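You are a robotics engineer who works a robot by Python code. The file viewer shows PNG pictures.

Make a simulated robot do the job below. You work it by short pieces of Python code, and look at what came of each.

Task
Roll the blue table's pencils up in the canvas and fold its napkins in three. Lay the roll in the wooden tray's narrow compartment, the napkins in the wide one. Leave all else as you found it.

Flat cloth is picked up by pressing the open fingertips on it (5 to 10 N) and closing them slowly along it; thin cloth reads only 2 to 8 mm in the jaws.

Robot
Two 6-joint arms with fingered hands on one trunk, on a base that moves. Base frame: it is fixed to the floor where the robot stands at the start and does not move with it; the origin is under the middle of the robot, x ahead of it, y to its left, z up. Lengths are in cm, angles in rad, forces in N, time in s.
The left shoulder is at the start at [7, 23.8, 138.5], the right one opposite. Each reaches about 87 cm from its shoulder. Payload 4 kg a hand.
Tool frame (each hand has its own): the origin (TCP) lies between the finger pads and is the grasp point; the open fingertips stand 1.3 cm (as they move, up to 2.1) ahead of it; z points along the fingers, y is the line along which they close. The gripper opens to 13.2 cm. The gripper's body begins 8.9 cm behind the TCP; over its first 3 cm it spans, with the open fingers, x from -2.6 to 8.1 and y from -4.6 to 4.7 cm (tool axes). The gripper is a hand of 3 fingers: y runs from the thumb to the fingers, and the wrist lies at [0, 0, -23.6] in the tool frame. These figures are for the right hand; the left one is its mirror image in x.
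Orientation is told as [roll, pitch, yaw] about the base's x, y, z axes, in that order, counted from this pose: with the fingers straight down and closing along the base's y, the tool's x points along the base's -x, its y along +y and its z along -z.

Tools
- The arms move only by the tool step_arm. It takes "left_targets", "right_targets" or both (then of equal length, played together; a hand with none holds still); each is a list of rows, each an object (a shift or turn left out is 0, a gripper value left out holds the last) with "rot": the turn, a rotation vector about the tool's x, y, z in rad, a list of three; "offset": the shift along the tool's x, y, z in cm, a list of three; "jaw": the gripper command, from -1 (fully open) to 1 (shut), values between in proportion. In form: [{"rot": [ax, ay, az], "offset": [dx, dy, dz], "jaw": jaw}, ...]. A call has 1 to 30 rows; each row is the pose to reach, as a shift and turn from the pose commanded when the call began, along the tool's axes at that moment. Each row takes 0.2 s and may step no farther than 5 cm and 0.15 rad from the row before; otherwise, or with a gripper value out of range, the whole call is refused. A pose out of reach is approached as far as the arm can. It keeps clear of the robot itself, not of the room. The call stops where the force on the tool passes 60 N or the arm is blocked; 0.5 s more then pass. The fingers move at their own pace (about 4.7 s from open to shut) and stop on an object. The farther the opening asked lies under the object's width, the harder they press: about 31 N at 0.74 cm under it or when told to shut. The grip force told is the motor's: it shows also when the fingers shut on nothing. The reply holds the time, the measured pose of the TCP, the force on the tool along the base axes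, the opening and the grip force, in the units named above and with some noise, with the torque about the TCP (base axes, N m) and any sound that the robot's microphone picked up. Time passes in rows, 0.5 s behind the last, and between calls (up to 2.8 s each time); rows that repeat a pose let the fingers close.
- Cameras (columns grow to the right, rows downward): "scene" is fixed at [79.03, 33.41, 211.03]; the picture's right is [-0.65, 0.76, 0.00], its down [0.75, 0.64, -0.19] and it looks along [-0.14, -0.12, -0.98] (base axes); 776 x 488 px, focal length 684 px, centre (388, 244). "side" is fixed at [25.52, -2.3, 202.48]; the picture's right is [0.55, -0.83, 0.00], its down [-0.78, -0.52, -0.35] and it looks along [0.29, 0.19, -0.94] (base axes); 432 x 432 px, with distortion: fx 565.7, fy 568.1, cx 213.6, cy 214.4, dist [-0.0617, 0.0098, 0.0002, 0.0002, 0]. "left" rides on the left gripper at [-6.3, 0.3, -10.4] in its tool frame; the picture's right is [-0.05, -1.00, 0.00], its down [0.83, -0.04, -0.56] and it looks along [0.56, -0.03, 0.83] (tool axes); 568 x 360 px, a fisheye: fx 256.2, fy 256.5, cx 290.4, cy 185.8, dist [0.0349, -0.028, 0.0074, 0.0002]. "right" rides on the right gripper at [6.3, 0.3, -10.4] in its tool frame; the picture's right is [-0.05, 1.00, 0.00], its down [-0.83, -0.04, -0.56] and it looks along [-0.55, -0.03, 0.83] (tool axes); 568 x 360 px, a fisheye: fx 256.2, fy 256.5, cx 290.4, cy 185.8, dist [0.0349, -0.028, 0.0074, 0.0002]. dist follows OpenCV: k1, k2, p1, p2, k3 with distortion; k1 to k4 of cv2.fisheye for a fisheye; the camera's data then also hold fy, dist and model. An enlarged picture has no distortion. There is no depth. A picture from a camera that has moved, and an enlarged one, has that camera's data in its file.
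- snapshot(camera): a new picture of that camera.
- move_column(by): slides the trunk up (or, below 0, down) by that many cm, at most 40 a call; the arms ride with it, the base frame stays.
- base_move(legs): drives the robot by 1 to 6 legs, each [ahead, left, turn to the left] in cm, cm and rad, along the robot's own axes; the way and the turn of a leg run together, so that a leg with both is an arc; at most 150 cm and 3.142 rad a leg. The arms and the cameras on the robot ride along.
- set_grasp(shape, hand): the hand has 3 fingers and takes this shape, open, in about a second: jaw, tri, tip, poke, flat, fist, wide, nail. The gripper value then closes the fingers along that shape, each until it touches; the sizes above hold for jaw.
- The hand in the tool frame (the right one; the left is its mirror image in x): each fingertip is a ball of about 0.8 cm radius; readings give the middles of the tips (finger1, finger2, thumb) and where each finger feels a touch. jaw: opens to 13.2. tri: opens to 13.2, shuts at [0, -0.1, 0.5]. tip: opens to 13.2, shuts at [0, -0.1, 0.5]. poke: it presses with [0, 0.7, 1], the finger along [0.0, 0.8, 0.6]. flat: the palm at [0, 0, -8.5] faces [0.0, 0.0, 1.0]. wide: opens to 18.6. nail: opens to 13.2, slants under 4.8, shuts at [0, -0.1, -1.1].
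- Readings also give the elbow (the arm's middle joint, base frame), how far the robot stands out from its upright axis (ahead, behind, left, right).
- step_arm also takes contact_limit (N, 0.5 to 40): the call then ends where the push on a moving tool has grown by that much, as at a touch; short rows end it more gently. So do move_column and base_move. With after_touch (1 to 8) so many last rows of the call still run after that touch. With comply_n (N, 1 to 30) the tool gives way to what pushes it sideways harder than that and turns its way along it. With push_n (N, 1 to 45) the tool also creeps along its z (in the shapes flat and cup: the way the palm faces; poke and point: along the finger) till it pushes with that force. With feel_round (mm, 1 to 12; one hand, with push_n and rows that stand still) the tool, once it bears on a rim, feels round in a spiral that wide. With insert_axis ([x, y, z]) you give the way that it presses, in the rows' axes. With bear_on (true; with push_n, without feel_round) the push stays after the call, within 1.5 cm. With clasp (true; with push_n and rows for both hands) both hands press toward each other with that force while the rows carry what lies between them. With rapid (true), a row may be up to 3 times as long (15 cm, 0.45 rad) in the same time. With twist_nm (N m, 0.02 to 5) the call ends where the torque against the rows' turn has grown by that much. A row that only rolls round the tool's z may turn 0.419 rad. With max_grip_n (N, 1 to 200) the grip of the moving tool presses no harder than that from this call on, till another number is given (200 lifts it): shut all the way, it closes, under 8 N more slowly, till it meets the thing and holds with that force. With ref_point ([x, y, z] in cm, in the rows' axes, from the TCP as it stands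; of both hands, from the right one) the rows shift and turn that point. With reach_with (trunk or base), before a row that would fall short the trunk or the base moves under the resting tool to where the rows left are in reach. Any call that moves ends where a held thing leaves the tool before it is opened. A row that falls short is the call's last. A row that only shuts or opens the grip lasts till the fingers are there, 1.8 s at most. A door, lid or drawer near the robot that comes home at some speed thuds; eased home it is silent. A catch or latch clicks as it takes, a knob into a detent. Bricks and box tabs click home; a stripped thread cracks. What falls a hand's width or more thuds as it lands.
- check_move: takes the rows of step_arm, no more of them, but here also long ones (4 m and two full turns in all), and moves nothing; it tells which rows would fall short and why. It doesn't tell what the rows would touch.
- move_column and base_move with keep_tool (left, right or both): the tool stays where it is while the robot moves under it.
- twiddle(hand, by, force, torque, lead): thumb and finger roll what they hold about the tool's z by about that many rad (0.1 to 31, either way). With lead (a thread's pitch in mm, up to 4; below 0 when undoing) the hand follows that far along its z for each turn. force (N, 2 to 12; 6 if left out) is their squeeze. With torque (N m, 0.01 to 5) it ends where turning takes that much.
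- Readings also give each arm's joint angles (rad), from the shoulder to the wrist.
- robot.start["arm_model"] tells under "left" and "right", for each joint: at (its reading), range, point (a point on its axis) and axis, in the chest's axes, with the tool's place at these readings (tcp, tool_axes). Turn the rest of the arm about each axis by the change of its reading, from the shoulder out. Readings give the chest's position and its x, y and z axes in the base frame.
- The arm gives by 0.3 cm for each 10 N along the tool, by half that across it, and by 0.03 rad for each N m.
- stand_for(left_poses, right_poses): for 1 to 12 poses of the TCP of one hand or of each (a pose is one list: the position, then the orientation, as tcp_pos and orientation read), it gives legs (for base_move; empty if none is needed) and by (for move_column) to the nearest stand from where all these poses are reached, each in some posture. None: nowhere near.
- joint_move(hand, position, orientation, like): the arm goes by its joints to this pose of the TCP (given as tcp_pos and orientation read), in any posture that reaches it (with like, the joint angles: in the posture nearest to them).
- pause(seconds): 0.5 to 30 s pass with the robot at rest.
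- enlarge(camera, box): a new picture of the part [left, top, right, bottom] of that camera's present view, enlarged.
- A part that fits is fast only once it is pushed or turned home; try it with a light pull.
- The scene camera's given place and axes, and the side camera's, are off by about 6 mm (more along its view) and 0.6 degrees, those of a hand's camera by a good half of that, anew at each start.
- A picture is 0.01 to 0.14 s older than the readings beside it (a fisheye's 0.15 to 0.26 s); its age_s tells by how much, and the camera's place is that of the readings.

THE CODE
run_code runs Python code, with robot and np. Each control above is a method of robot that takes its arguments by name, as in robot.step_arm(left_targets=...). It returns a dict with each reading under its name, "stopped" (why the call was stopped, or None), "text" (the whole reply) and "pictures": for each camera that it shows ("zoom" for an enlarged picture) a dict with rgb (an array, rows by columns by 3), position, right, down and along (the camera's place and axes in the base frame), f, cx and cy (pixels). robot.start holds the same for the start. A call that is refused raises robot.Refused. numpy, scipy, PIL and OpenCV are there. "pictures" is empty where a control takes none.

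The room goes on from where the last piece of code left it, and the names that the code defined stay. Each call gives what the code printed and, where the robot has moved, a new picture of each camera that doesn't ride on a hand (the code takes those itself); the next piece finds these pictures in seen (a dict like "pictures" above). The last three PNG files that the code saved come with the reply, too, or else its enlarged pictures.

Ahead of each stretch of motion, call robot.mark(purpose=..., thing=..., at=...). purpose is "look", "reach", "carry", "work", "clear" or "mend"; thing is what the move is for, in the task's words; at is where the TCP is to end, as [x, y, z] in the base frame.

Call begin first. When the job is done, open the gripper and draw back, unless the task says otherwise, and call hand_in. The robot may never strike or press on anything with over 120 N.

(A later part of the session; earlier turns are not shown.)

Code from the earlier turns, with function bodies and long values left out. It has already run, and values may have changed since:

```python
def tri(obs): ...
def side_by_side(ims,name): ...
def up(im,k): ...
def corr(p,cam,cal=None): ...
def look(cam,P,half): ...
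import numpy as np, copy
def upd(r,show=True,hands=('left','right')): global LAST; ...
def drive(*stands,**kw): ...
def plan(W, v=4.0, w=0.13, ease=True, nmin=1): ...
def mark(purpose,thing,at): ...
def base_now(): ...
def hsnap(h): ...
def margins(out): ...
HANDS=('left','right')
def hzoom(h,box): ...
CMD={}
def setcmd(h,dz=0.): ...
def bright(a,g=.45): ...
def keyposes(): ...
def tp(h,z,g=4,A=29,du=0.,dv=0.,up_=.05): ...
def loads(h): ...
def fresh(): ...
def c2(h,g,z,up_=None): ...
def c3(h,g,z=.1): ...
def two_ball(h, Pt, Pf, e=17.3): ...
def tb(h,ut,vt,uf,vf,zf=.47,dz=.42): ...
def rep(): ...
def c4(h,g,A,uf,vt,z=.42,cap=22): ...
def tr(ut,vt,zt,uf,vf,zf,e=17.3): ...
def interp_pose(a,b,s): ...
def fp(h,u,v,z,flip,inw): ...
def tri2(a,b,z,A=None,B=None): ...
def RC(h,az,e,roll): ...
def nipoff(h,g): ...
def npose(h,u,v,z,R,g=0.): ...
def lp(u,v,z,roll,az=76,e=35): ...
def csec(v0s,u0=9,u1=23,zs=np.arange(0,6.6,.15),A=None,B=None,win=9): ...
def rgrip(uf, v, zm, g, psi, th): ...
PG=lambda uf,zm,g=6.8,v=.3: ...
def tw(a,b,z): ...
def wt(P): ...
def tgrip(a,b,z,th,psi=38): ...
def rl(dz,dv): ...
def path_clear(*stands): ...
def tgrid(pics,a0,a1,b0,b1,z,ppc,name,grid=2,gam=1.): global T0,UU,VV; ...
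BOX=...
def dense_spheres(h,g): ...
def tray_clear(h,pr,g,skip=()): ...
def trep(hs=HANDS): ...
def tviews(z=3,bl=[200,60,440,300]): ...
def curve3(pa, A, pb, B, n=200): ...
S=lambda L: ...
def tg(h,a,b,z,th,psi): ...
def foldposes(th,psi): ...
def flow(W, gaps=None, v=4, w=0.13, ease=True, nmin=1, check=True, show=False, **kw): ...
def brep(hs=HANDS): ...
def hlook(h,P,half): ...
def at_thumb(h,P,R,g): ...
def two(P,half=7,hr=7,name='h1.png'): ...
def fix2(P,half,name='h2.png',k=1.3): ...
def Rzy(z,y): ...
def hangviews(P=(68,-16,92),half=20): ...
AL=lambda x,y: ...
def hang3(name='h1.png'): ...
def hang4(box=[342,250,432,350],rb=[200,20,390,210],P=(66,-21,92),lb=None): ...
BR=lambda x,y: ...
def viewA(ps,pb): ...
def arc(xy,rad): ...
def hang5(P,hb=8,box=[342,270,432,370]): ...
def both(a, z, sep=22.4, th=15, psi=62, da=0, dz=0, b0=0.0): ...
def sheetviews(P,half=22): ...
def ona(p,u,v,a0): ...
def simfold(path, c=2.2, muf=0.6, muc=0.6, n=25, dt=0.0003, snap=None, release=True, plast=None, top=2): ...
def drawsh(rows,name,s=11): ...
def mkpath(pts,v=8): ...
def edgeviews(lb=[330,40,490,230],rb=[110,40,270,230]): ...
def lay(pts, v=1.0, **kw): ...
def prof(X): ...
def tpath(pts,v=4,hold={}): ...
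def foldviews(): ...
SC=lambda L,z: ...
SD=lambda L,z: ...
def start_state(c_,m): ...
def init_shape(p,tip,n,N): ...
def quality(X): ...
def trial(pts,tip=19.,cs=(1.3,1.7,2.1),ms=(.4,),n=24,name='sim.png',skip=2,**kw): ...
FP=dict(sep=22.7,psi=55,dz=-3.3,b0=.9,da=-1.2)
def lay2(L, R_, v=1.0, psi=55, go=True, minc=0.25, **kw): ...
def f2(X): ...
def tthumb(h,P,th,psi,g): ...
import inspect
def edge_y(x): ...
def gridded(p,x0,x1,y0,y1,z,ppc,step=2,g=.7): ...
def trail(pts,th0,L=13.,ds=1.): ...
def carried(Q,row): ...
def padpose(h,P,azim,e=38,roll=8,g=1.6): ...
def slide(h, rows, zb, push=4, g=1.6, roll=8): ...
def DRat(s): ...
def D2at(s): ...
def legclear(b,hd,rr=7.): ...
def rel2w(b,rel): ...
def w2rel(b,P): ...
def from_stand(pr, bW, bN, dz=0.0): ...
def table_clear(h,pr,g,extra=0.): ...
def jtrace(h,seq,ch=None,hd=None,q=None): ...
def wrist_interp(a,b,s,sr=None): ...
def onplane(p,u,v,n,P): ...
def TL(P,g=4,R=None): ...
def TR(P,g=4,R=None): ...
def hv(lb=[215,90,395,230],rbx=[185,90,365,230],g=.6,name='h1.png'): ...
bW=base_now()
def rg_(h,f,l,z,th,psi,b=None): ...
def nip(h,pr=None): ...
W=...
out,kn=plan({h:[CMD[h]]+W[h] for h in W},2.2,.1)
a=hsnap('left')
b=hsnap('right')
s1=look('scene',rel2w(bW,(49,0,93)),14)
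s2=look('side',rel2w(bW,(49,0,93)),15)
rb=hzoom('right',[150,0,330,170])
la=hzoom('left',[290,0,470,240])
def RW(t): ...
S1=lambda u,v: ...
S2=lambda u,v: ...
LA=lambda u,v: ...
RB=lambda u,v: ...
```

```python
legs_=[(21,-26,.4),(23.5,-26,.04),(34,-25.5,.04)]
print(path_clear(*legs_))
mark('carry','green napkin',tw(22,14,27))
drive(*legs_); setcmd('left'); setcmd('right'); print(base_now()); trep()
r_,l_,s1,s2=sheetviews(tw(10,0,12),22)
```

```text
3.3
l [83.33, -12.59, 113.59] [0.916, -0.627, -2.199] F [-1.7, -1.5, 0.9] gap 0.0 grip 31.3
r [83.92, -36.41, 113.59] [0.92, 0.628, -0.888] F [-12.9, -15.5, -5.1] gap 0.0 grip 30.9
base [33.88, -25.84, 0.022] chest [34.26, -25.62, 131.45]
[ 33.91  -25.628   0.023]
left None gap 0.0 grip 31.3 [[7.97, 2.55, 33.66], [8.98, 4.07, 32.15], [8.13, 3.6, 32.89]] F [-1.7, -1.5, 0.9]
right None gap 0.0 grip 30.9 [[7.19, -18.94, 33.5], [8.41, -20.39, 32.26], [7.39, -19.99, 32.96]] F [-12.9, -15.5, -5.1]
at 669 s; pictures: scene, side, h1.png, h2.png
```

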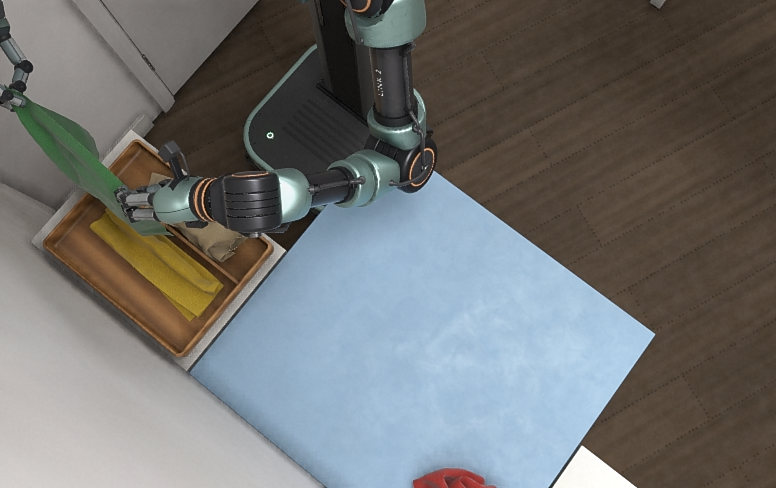

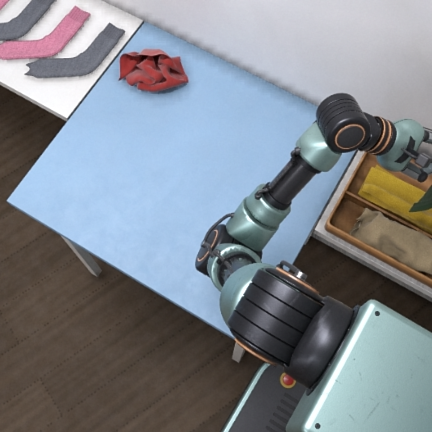

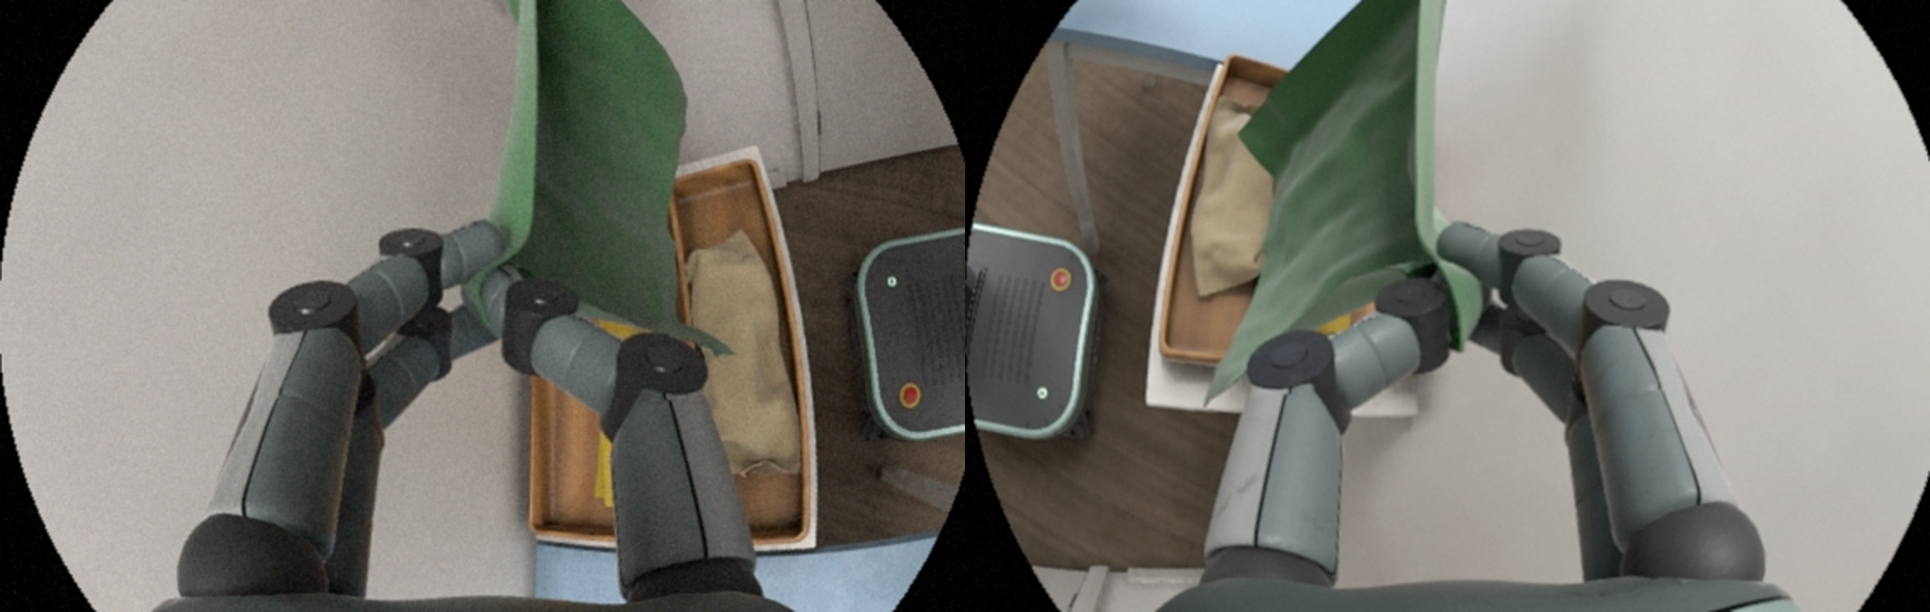

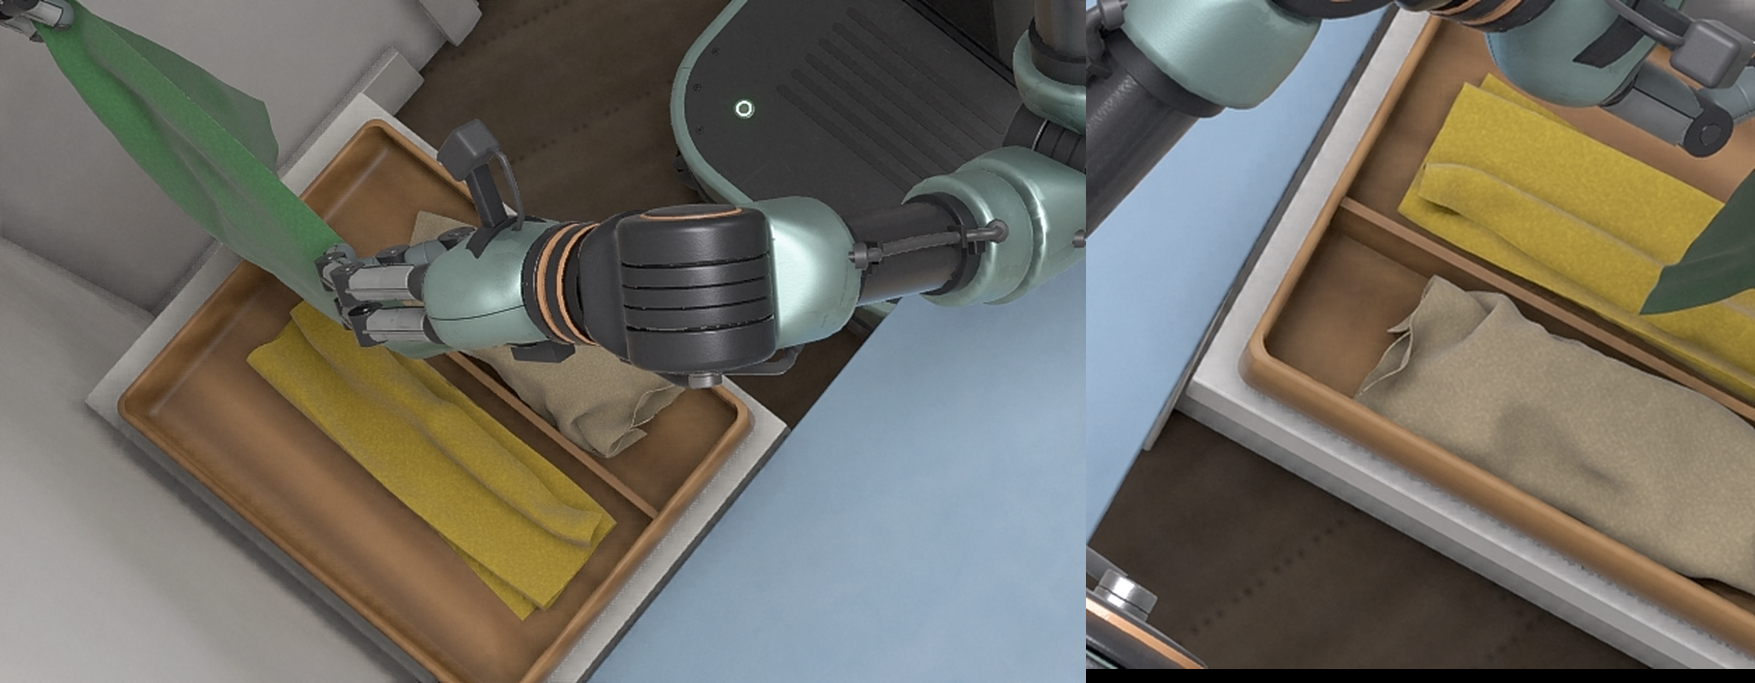

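```python
r=upd(robot.pause(seconds=1.0)); print(r['text'][:1800])
r_,l_,s1,s2=sheetviews(tw(10,-5,12),22)
```

```text
l [83.31, -12.58, 113.57] [0.916, -0.627, -2.199] F [-1.1, -1.7, 0.0] gap 0.0 grip 30.4
r [83.91, -36.39, 113.59] [0.92, 0.628, -0.888] F [-0.6, 1.4, -0.3] gap 0.0 grip 30.6
   left_mean force: [-1.23, -1.77, -0.08] | right_mean force: [-0.73, 1.38, -0.42]
time: 672.7
left_tcp_pos: [83.31, -12.58, 113.57]
left_orientation: [0.916, -0.627, -2.199]
left_ft_force: [-1.1, -1.7, 0.0]
left_mean force: [-1.23, -1.77, -0.08]
left_ft_torque: [-0.02, -0.1, 0.17]
left_finger_gap: 0.0
left_gripper_force: 30.4
left_shape: jaw
left_fingertips: [[-1.16, 0.41, 0.56], [1.2, 0.19, 0.52], [0.04, 0.02, 0.19]]
left_joint angles: [0.257, 0.412, 0.0, 2.215, 1.215, -1.485, 0.278]
left_elbow: [50.4, 11.4, 103.8]
right_tcp_pos: [83.91, -36.39, 113.59]
right_orientation: [0.92, 0.628, -0.888]
right_ft_force: [-0.6, 1.4, -0.3]
right_mean force: [-0.73, 1.38, -0.42]
right_ft_torque: [0.08, -0.12, -0.11]
right_finger_gap: 0.0
right_gripper_force: 30.6
right_shape: jaw
right_fingertips: [[1.24, 0.27, 0.51], [-1.08, 0.27, 0.55], [0.03, 0.04, 0.04]]
right_joint angles: [0.257, 0.417, 0.0, 2.21, 1.225, -1.48, 0.271]
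right_elbow: [52.1, -61.9, 103.9]
trunk travel left (down, up): [-76.0, 18.0]
robot x, y, heading: [33.86, -25.84, 0.022]
stands out: [53.0, 27.0, 43.0, 44.0]
chest position: [34.2, -25.61, 131.45]
chest axes: [[0.9997, 0.0231, -0.0021], [-0.0231, 0.9997, 0.0], [0.0021, 0.0001, 1.0]]
at 673 s; pictures: scene, side, h1.png, h2.png
```

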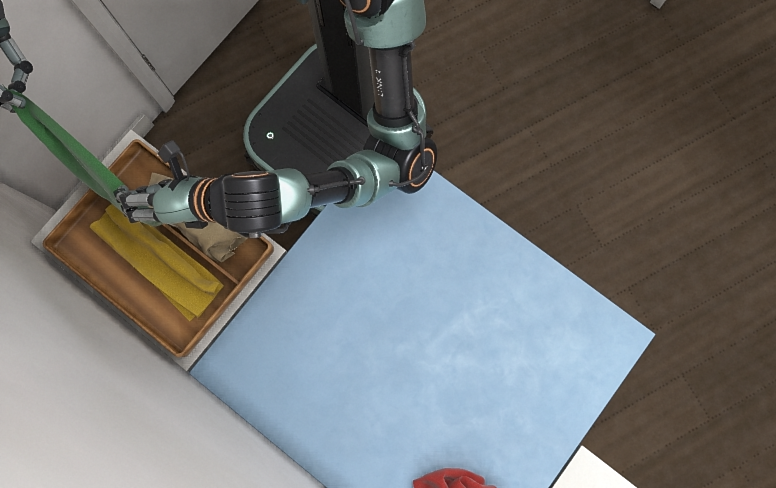

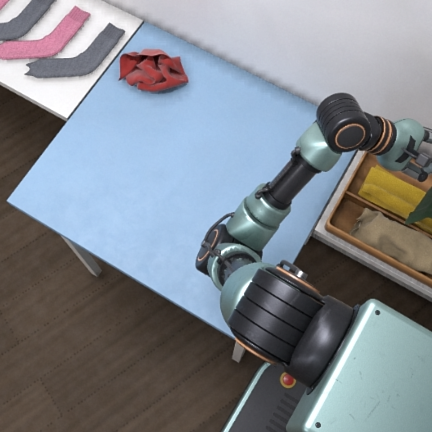

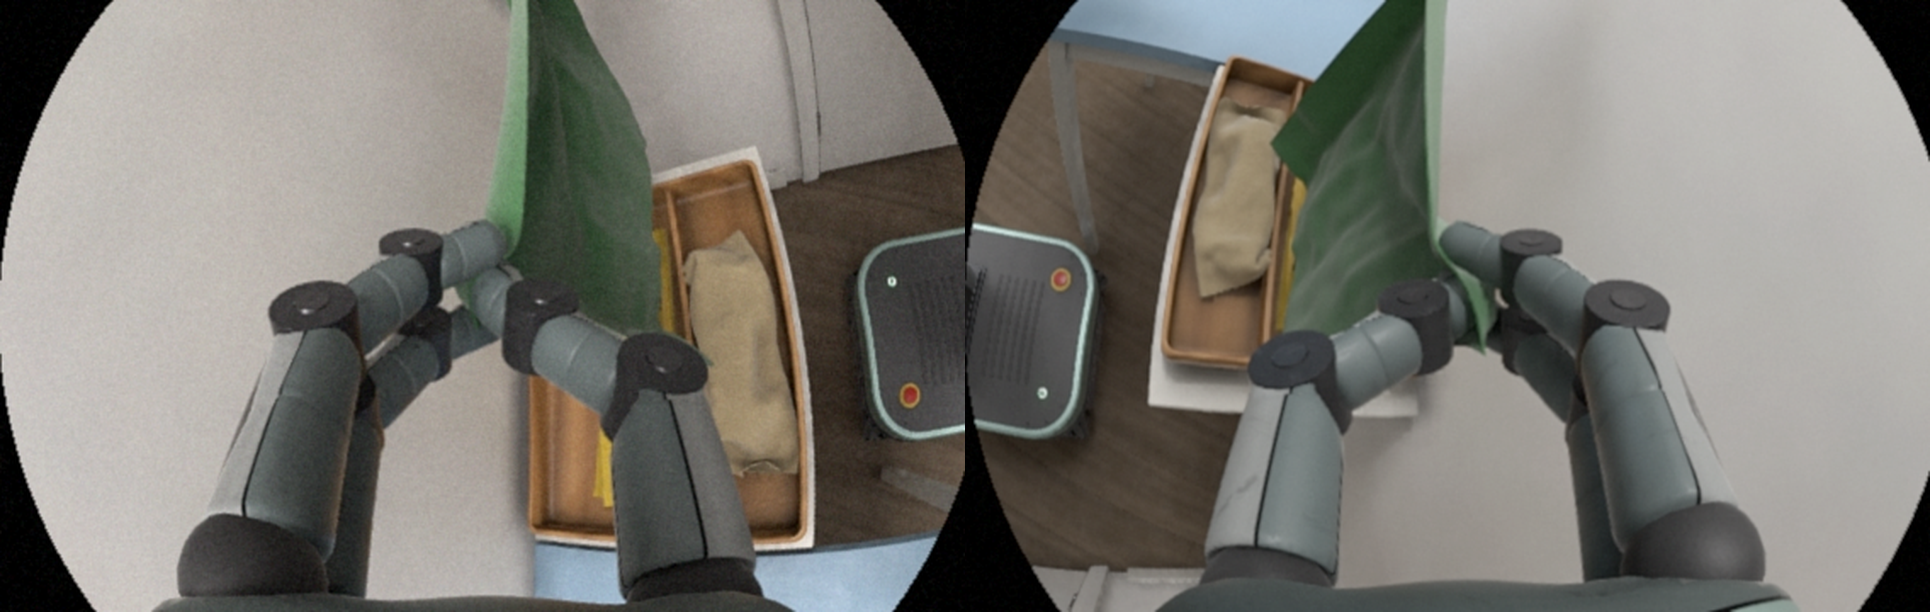

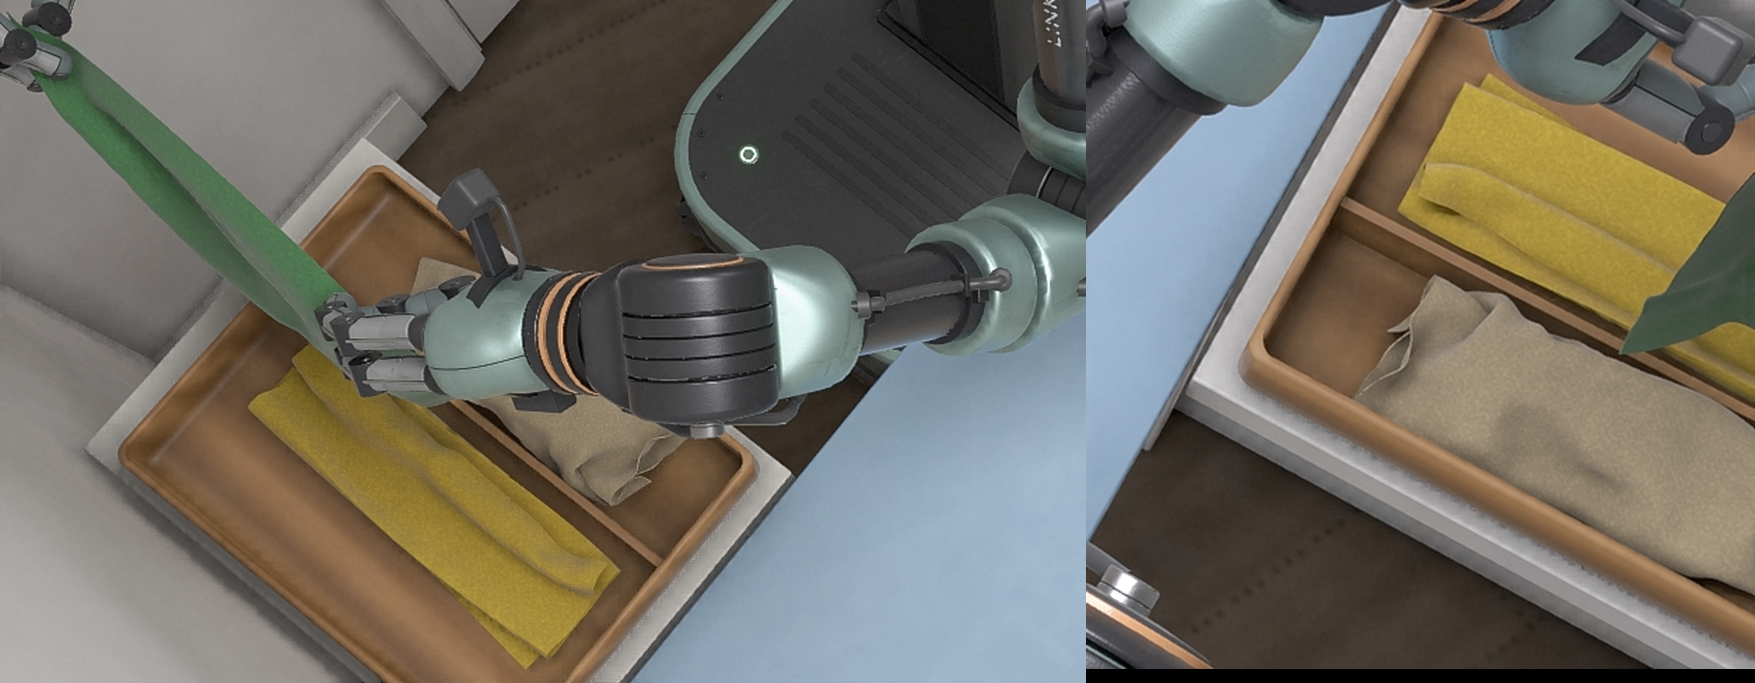

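```python
la,rb=hv(g=.65)
l_=hsnap('left'); s1=look('scene',tw(15,3,1),14); s2=corr(robot.enlarge(camera='side',box=[352,155,432,235])['pictures']['zoom'],'side')
```

```text
at 674 s; pictures: h1.png
```

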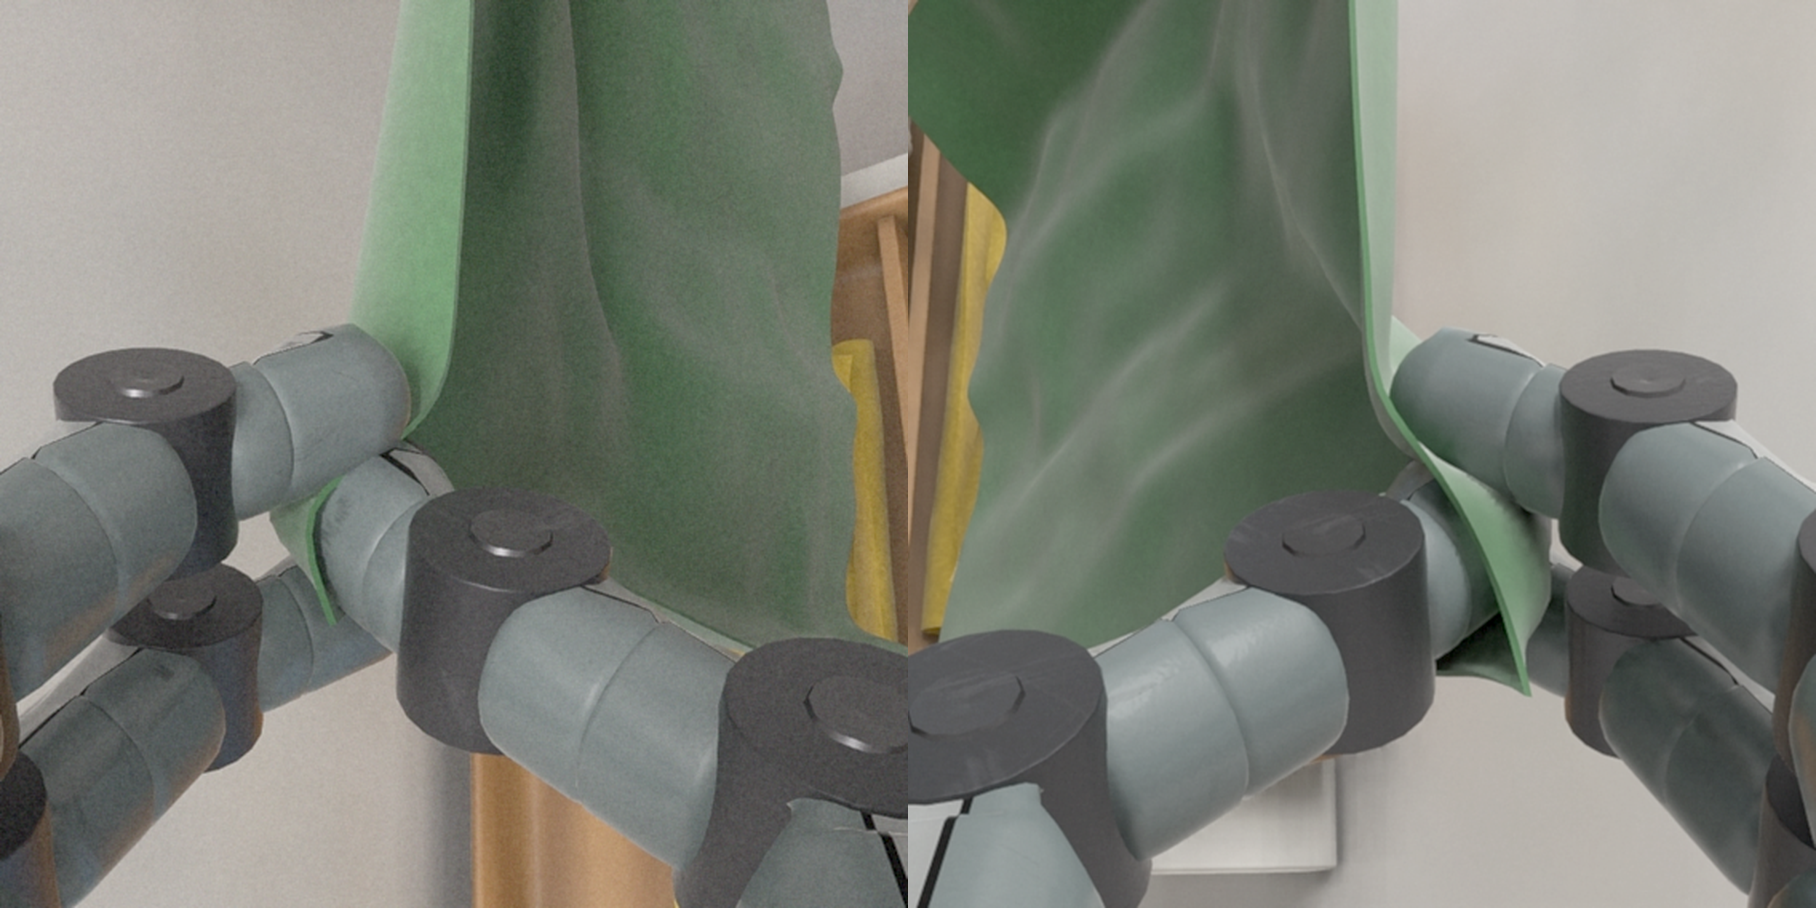

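```python
def LR(a,z,th=40,psi=52,b0=0.,sep=23.3,dz=-.9,da=0.):
    return (a-da/2,b0+sep/2,z-dz/2,th,psi),(a+da/2,b0-sep/2,z+dz/2,th,psi)
def lay3(P,v=1.,**kw):
    return lay2([p[0] for p in P],[p[1] for p in P],v=v,**kw)
P=[LR(15,31.5,b0=-2.5,dz=-.4),LR(20.2,29.2,b0=1.9),LR(21.3,27.7,b0=2.5)]
mark('carry','green napkin',tg('left',*P[-1][0])[0])
lay3(P,v=[1.7,1.2,.6])
P=[LR(20.3,26.1,b0=2.3),LR(18.6,25.0,b0=1.5),LR(16.3,23.4,b0=.6),LR(14.5,20.6,b0=.1)]
mark('work','green napkin',tg('left',*LR(11.8,3.5,2,30)[0])[0])
lay3(P,v=.7)
s1,s2,l_,r_=foldviews()
```

```text
clear {'left': (2.98, 'wall', 3), 'right': (2.98, 'wall', 7)} sep [23.3 23.3 23.3] {'left': (0.34, 0, 0.02), 'right': (0.09, 14, 0.01)}
16 rows {'left': (0.34, 0, 0.02), 'right': (0.09, 14, 0.01)}
left None tcp [95.91, -1.17, 108.97] gap 0.0 grip 30.9 tips [[95.9, -2.3, 109.7], [96.9, -0.8, 108.1], [96.0, -1.3, 108.9]] F [-1.1, -2.1, -0.1]
right None tcp [97.04, -24.97, 108.05] gap 0.0 grip 31.2 tips [[96.8, -23.8, 108.7], [98.0, -25.2, 107.3], [97.2, -24.9, 108.2]] F [-1.1, 1.9, -1.1]
clear {'left': (3.13, 'wall', 3), 'right': (3.13, 'wall', 7)} sep [23.3 23.3 23.3 23.3] {'left': (0.59, 0, 0.01), 'right': (0.08, 3, 0.01)}
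16 rows {'left': (0.59, 0, 0.01), 'right': (0.08, 3, 0.01)}
left None tcp [89.25, -3.94, 101.8] gap 0.0 grip 30.7 tips [[89.3, -5.1, 102.5], [90.2, -3.6, 101.0], [89.4, -4.1, 101.7]] F [-1.2, -1.9, -0.3]
right None tcp [90.45, -27.71, 100.93] gap 0.0 grip 31.2 tips [[90.2, -26.6, 101.6], [91.4, -27.9, 100.2], [90.6, -27.7, 101.0]] F [-0.3, 1.8, -0.6]
at 682 s; pictures: scene, side, h1.png, h2.png
```

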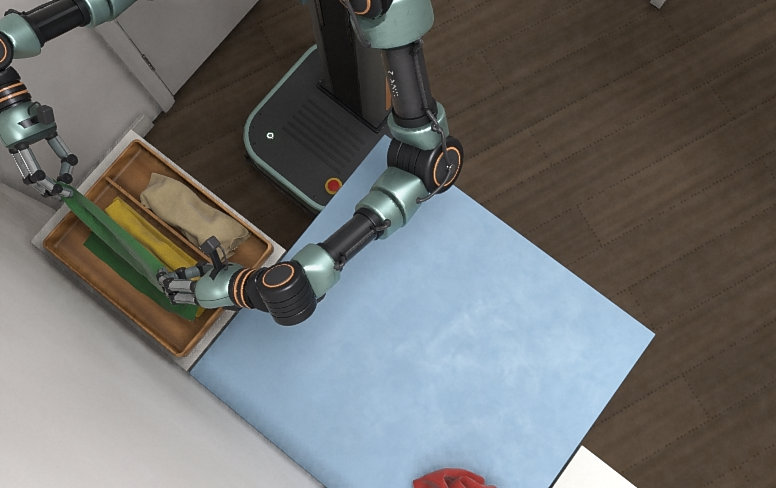

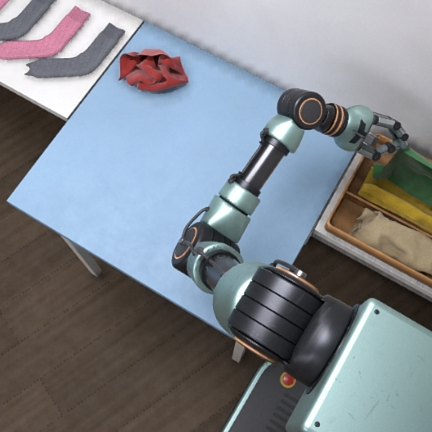

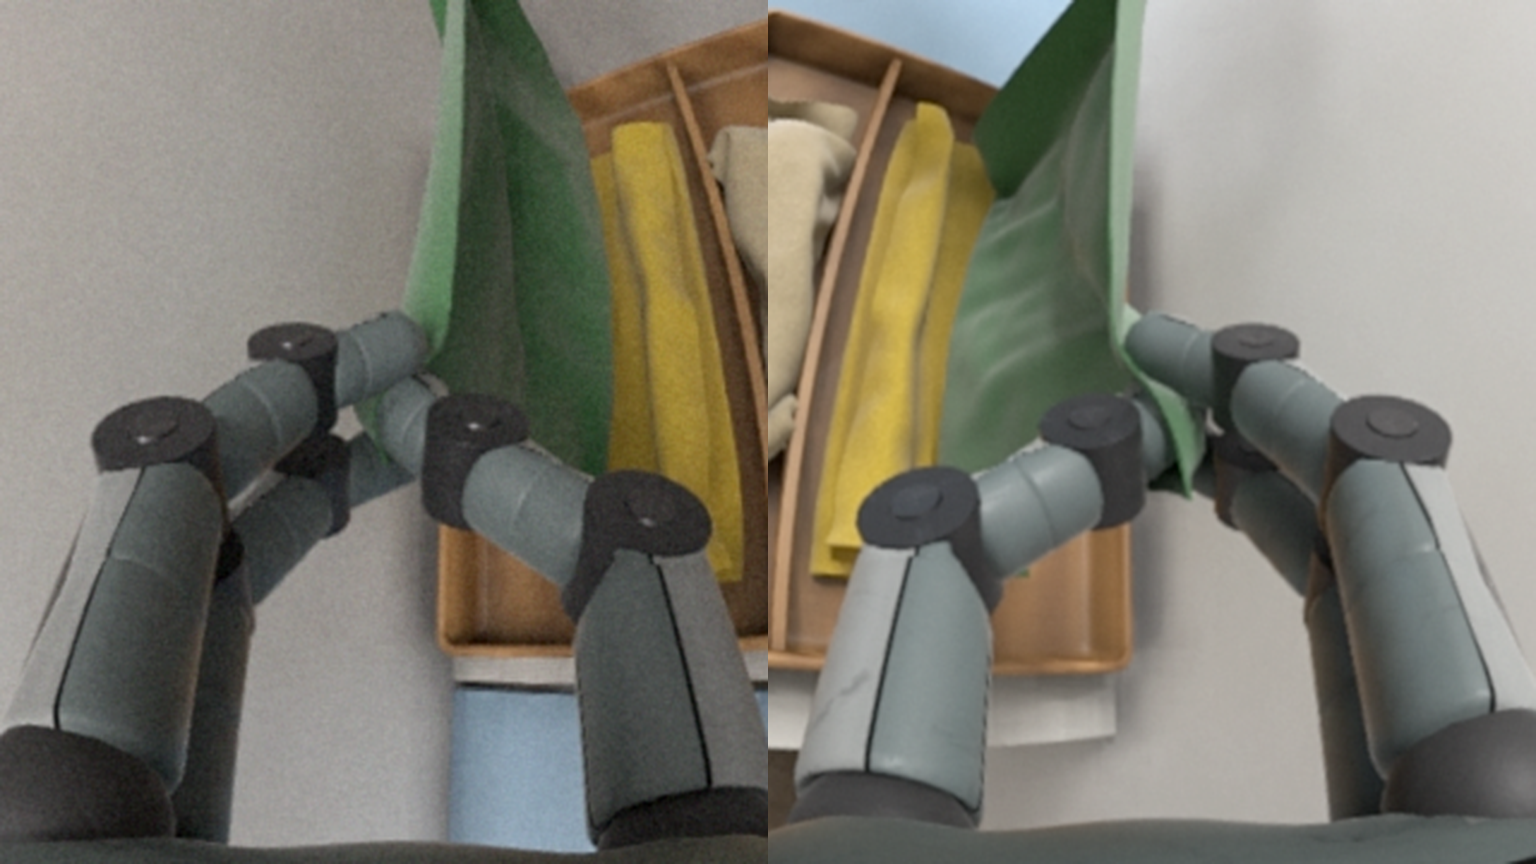

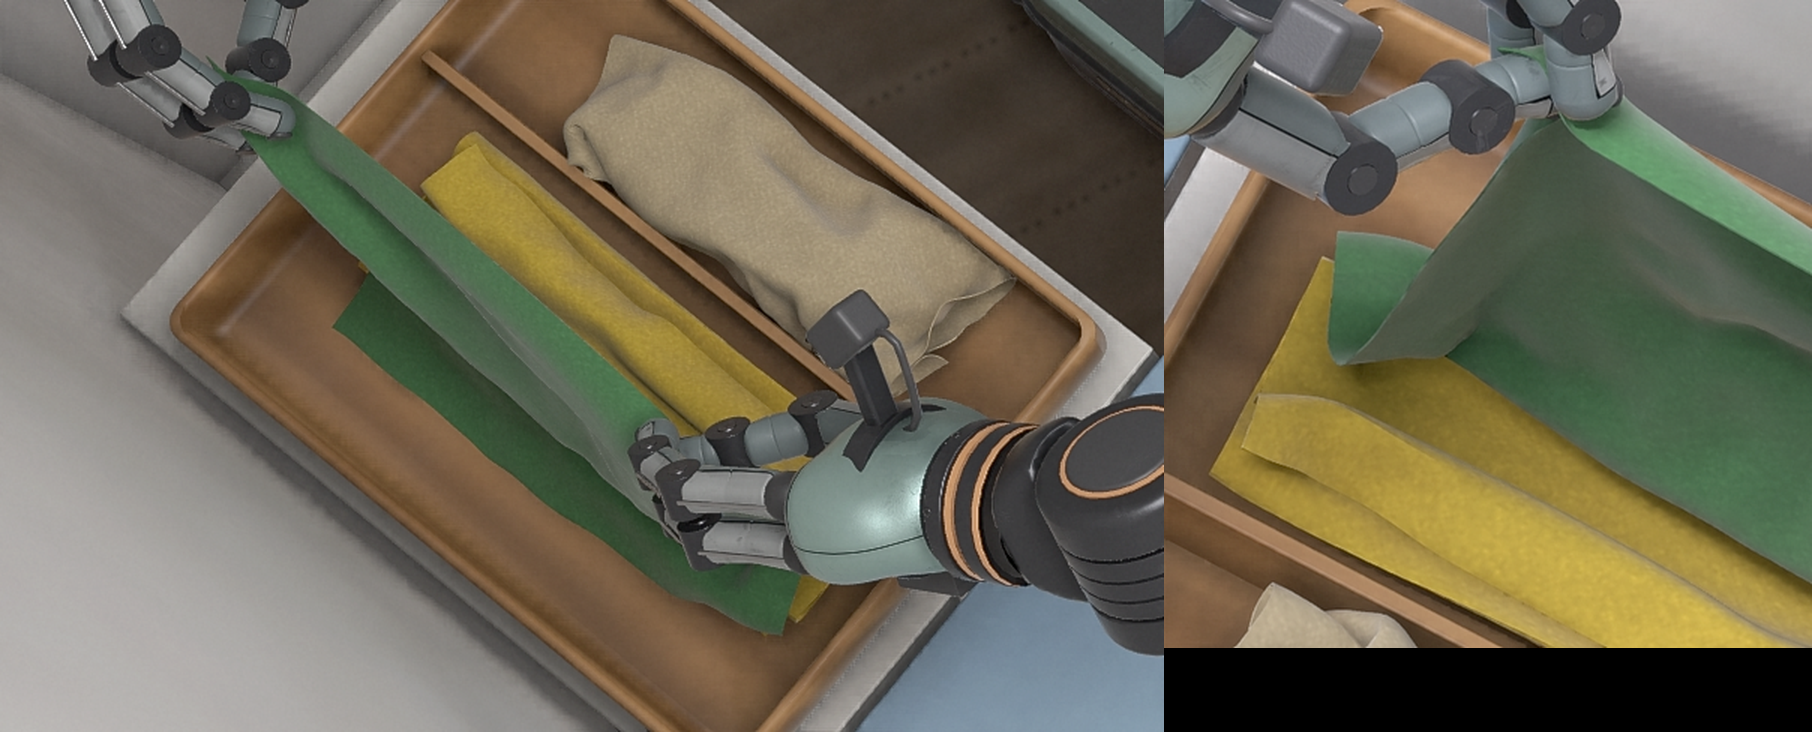

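```python
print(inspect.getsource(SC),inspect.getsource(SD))
print(SC([(333,327),(400,385),(450,422),(505,470),(560,520),(620,560),(680,595),(720,610),(765,632),(782,634)],.6))
print(SD([(1337,232),(1400,235),(1330,340),(1345,365),(1447,355),(1600,455),(1800,580)],1.5))
print('yellow',SC([(360,265),(422,187),(470,132),(795,621)],.7))
```

```text
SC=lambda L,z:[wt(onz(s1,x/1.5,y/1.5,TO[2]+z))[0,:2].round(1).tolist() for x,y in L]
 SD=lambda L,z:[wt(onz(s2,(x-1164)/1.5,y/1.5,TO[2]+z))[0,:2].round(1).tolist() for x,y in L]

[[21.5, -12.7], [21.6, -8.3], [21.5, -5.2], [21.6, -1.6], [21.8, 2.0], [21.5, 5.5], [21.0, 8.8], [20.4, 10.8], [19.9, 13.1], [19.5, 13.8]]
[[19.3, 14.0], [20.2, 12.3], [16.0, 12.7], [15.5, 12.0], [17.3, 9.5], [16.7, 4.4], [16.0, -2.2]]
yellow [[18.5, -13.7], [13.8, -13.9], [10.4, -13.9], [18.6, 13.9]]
at 682 s; pictures: none, as the robot has not moved
```

```python
lay3([LR(13.3,21.7,b0=0,da=-.3),LR(12,22.3,b0=0,da=-.6)],v=.55)
s1,s2,l_,r_=foldviews()
```

```text
clear {'left': (9.91, 'wall', 3), 'right': (9.95, 'wall', 7)} sep [23.3 23.3] {'left': (0.67, 7, 0.01), 'right': (0.11, 7, 0.0)}
8 rows {'left': (0.67, 7, 0.01), 'right': (0.11, 7, 0.0)}
left None tcp [87.04, -4.13, 103.47] gap 0.0 grip 31.1 tips [[87.0, -5.3, 104.2], [88.0, -3.8, 102.6], [87.2, -4.2, 103.4]] F [-1.1, -2.1, -0.5]
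right None tcp [87.63, -27.93, 102.62] gap 0.0 grip 31.6 tips [[87.4, -26.8, 103.3], [88.6, -28.1, 101.9], [87.8, -27.9, 102.7]] F [-0.4, 2.1, -0.9]
at 685 s; pictures: scene, side, h1.png, h2.png
```

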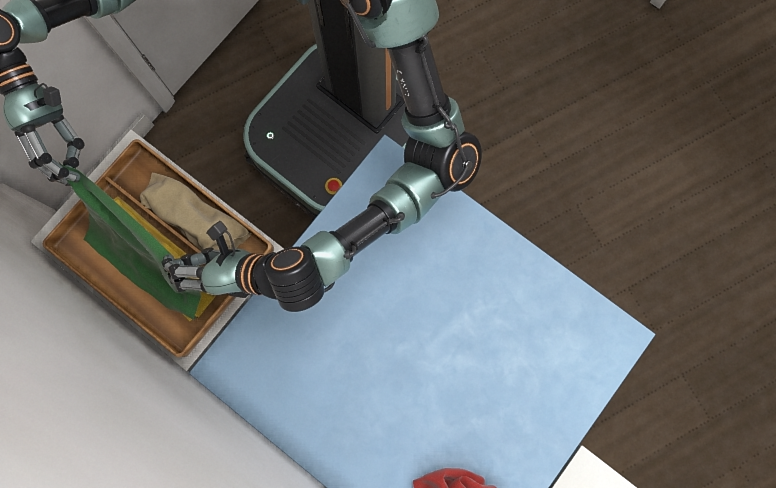

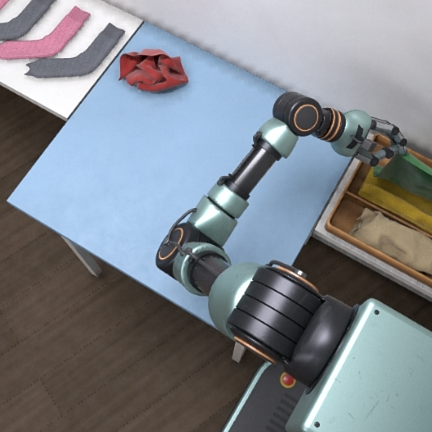

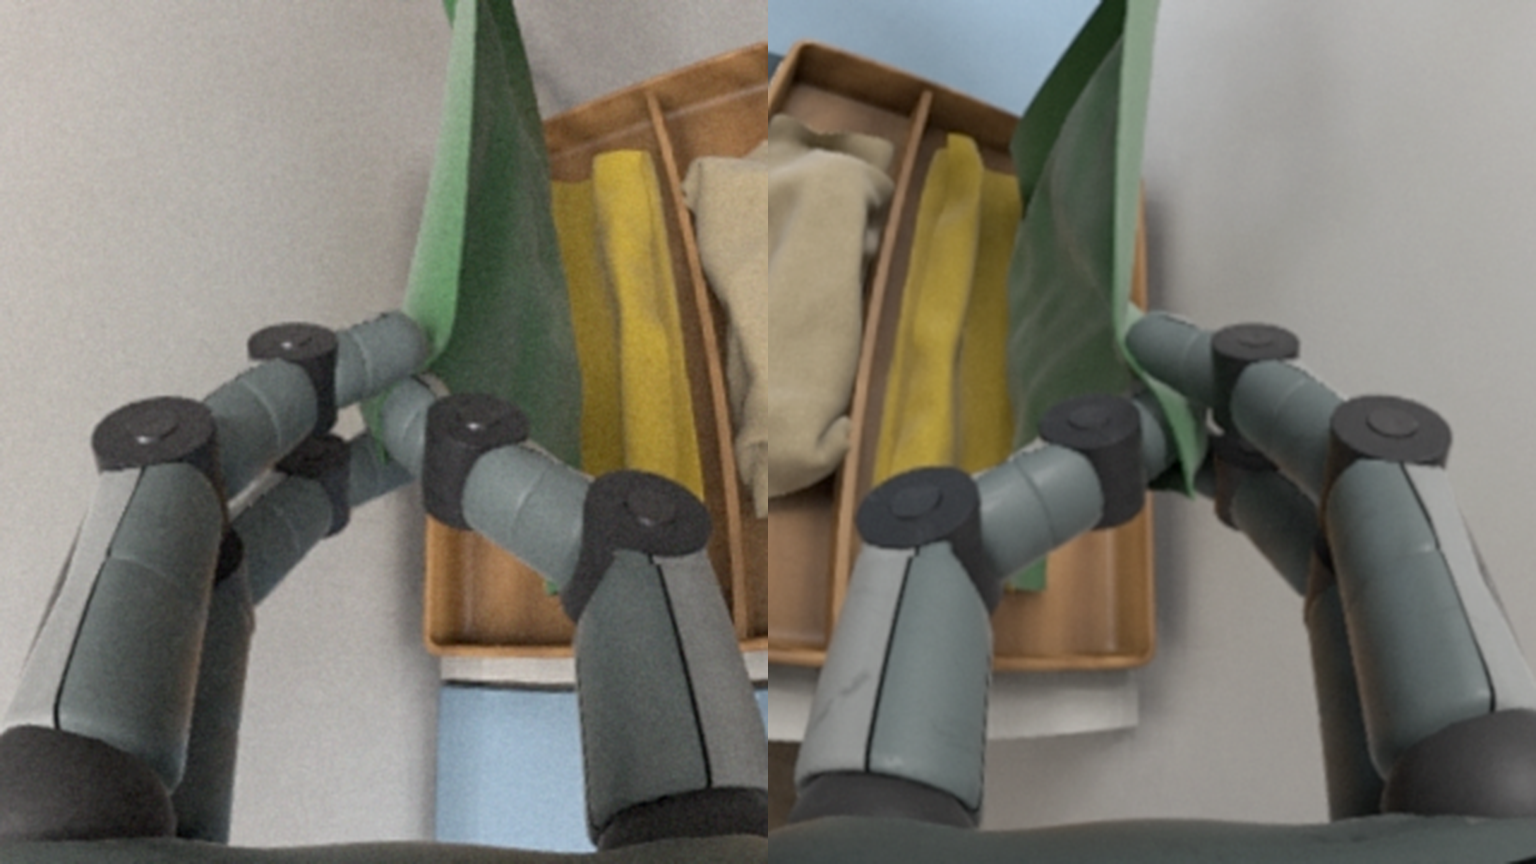

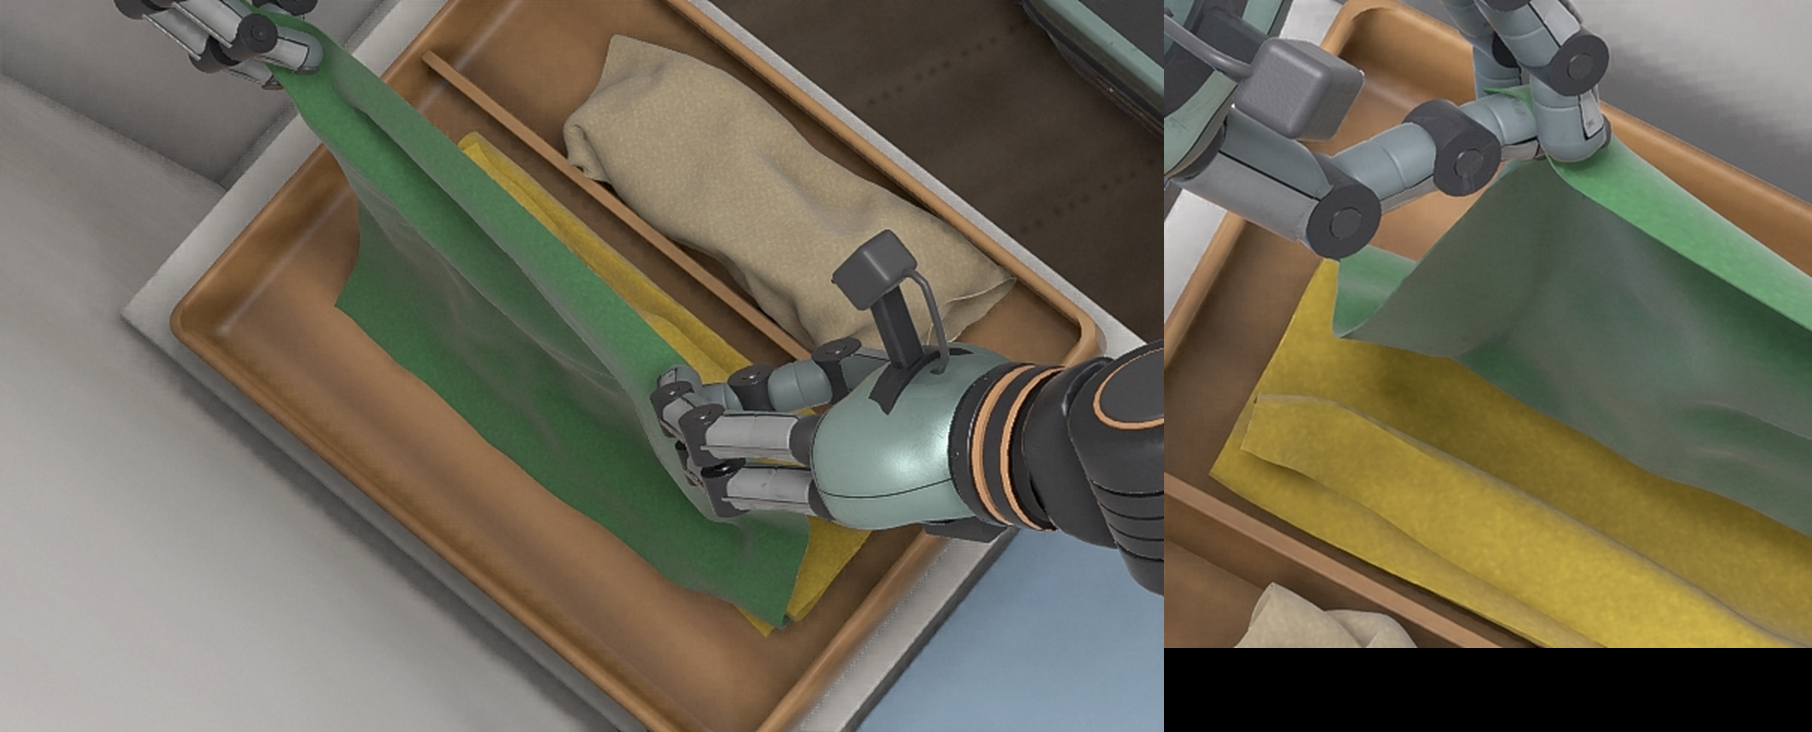

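```python
print(SC([(335,305),(400,365),(450,407),(505,460),(560,508),(620,548),(675,583),(730,603),(780,628),(790,622)],.6))
s3=look('scene',tw(19,12,1),4); side_by_side([up(bright(s3['rgb'],.7),1.6)],'h1.png')
```

```text
[[20.6, -13.4], [20.9, -8.9], [21.0, -5.7], [21.3, -1.9], [21.4, 1.7], [21.1, 5.2], [20.7, 8.3], [19.9, 10.9], [19.3, 13.6], [18.8, 13.7]]
at 686 s; pictures: h1.png
```

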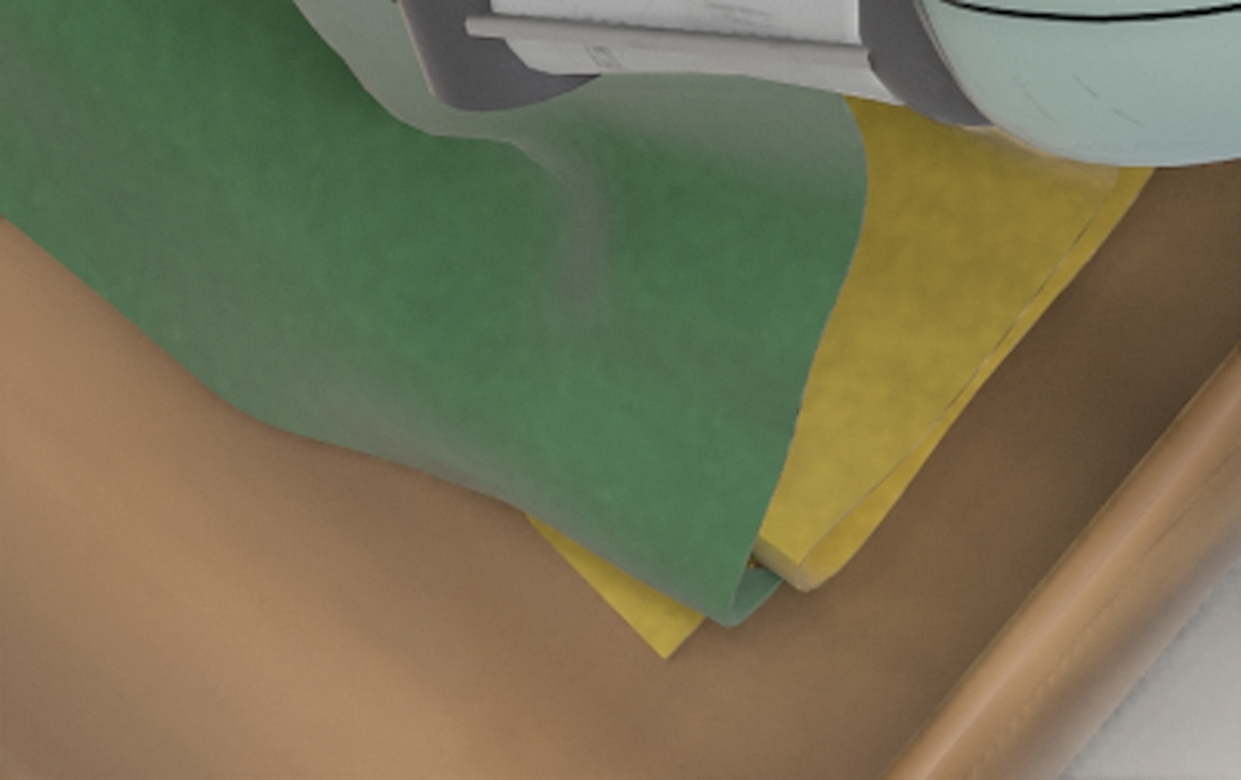

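```python
lay3([LR(10.2,22.9,b0=0,da=-.3)],v=.5)
s1,s2,l_,r_=foldviews()
s3=look('scene',tw(19,11,1),4.5); side_by_side([up(bright(s3['rgb'],.7),1.6)],'h1.png')
```

```text
clear {'left': (12.18, 'wall', 3), 'right': (12.75, 'wall', 7)} sep [23.3] {'left': (0.59, 5, 0.01), 'right': (0.11, 5, 0.0)}
6 rows {'left': (0.59, 5, 0.01), 'right': (0.11, 5, 0.0)}
left None tcp [85.12, -4.2, 104.13] gap 0.0 grip 31.1 tips [[85.1, -5.4, 104.8], [86.1, -3.8, 103.3], [85.2, -4.3, 104.0]] F [-1.0, -2.4, -0.5]
right None tcp [86.01, -28.04, 103.19] gap 0.0 grip 31.0 tips [[85.7, -26.9, 103.9], [87.0, -28.2, 102.5], [86.2, -28.0, 103.3]] F [-0.2, 2.2, -0.9]
at 689 s; pictures: scene, side, h2.png, h1.png
```

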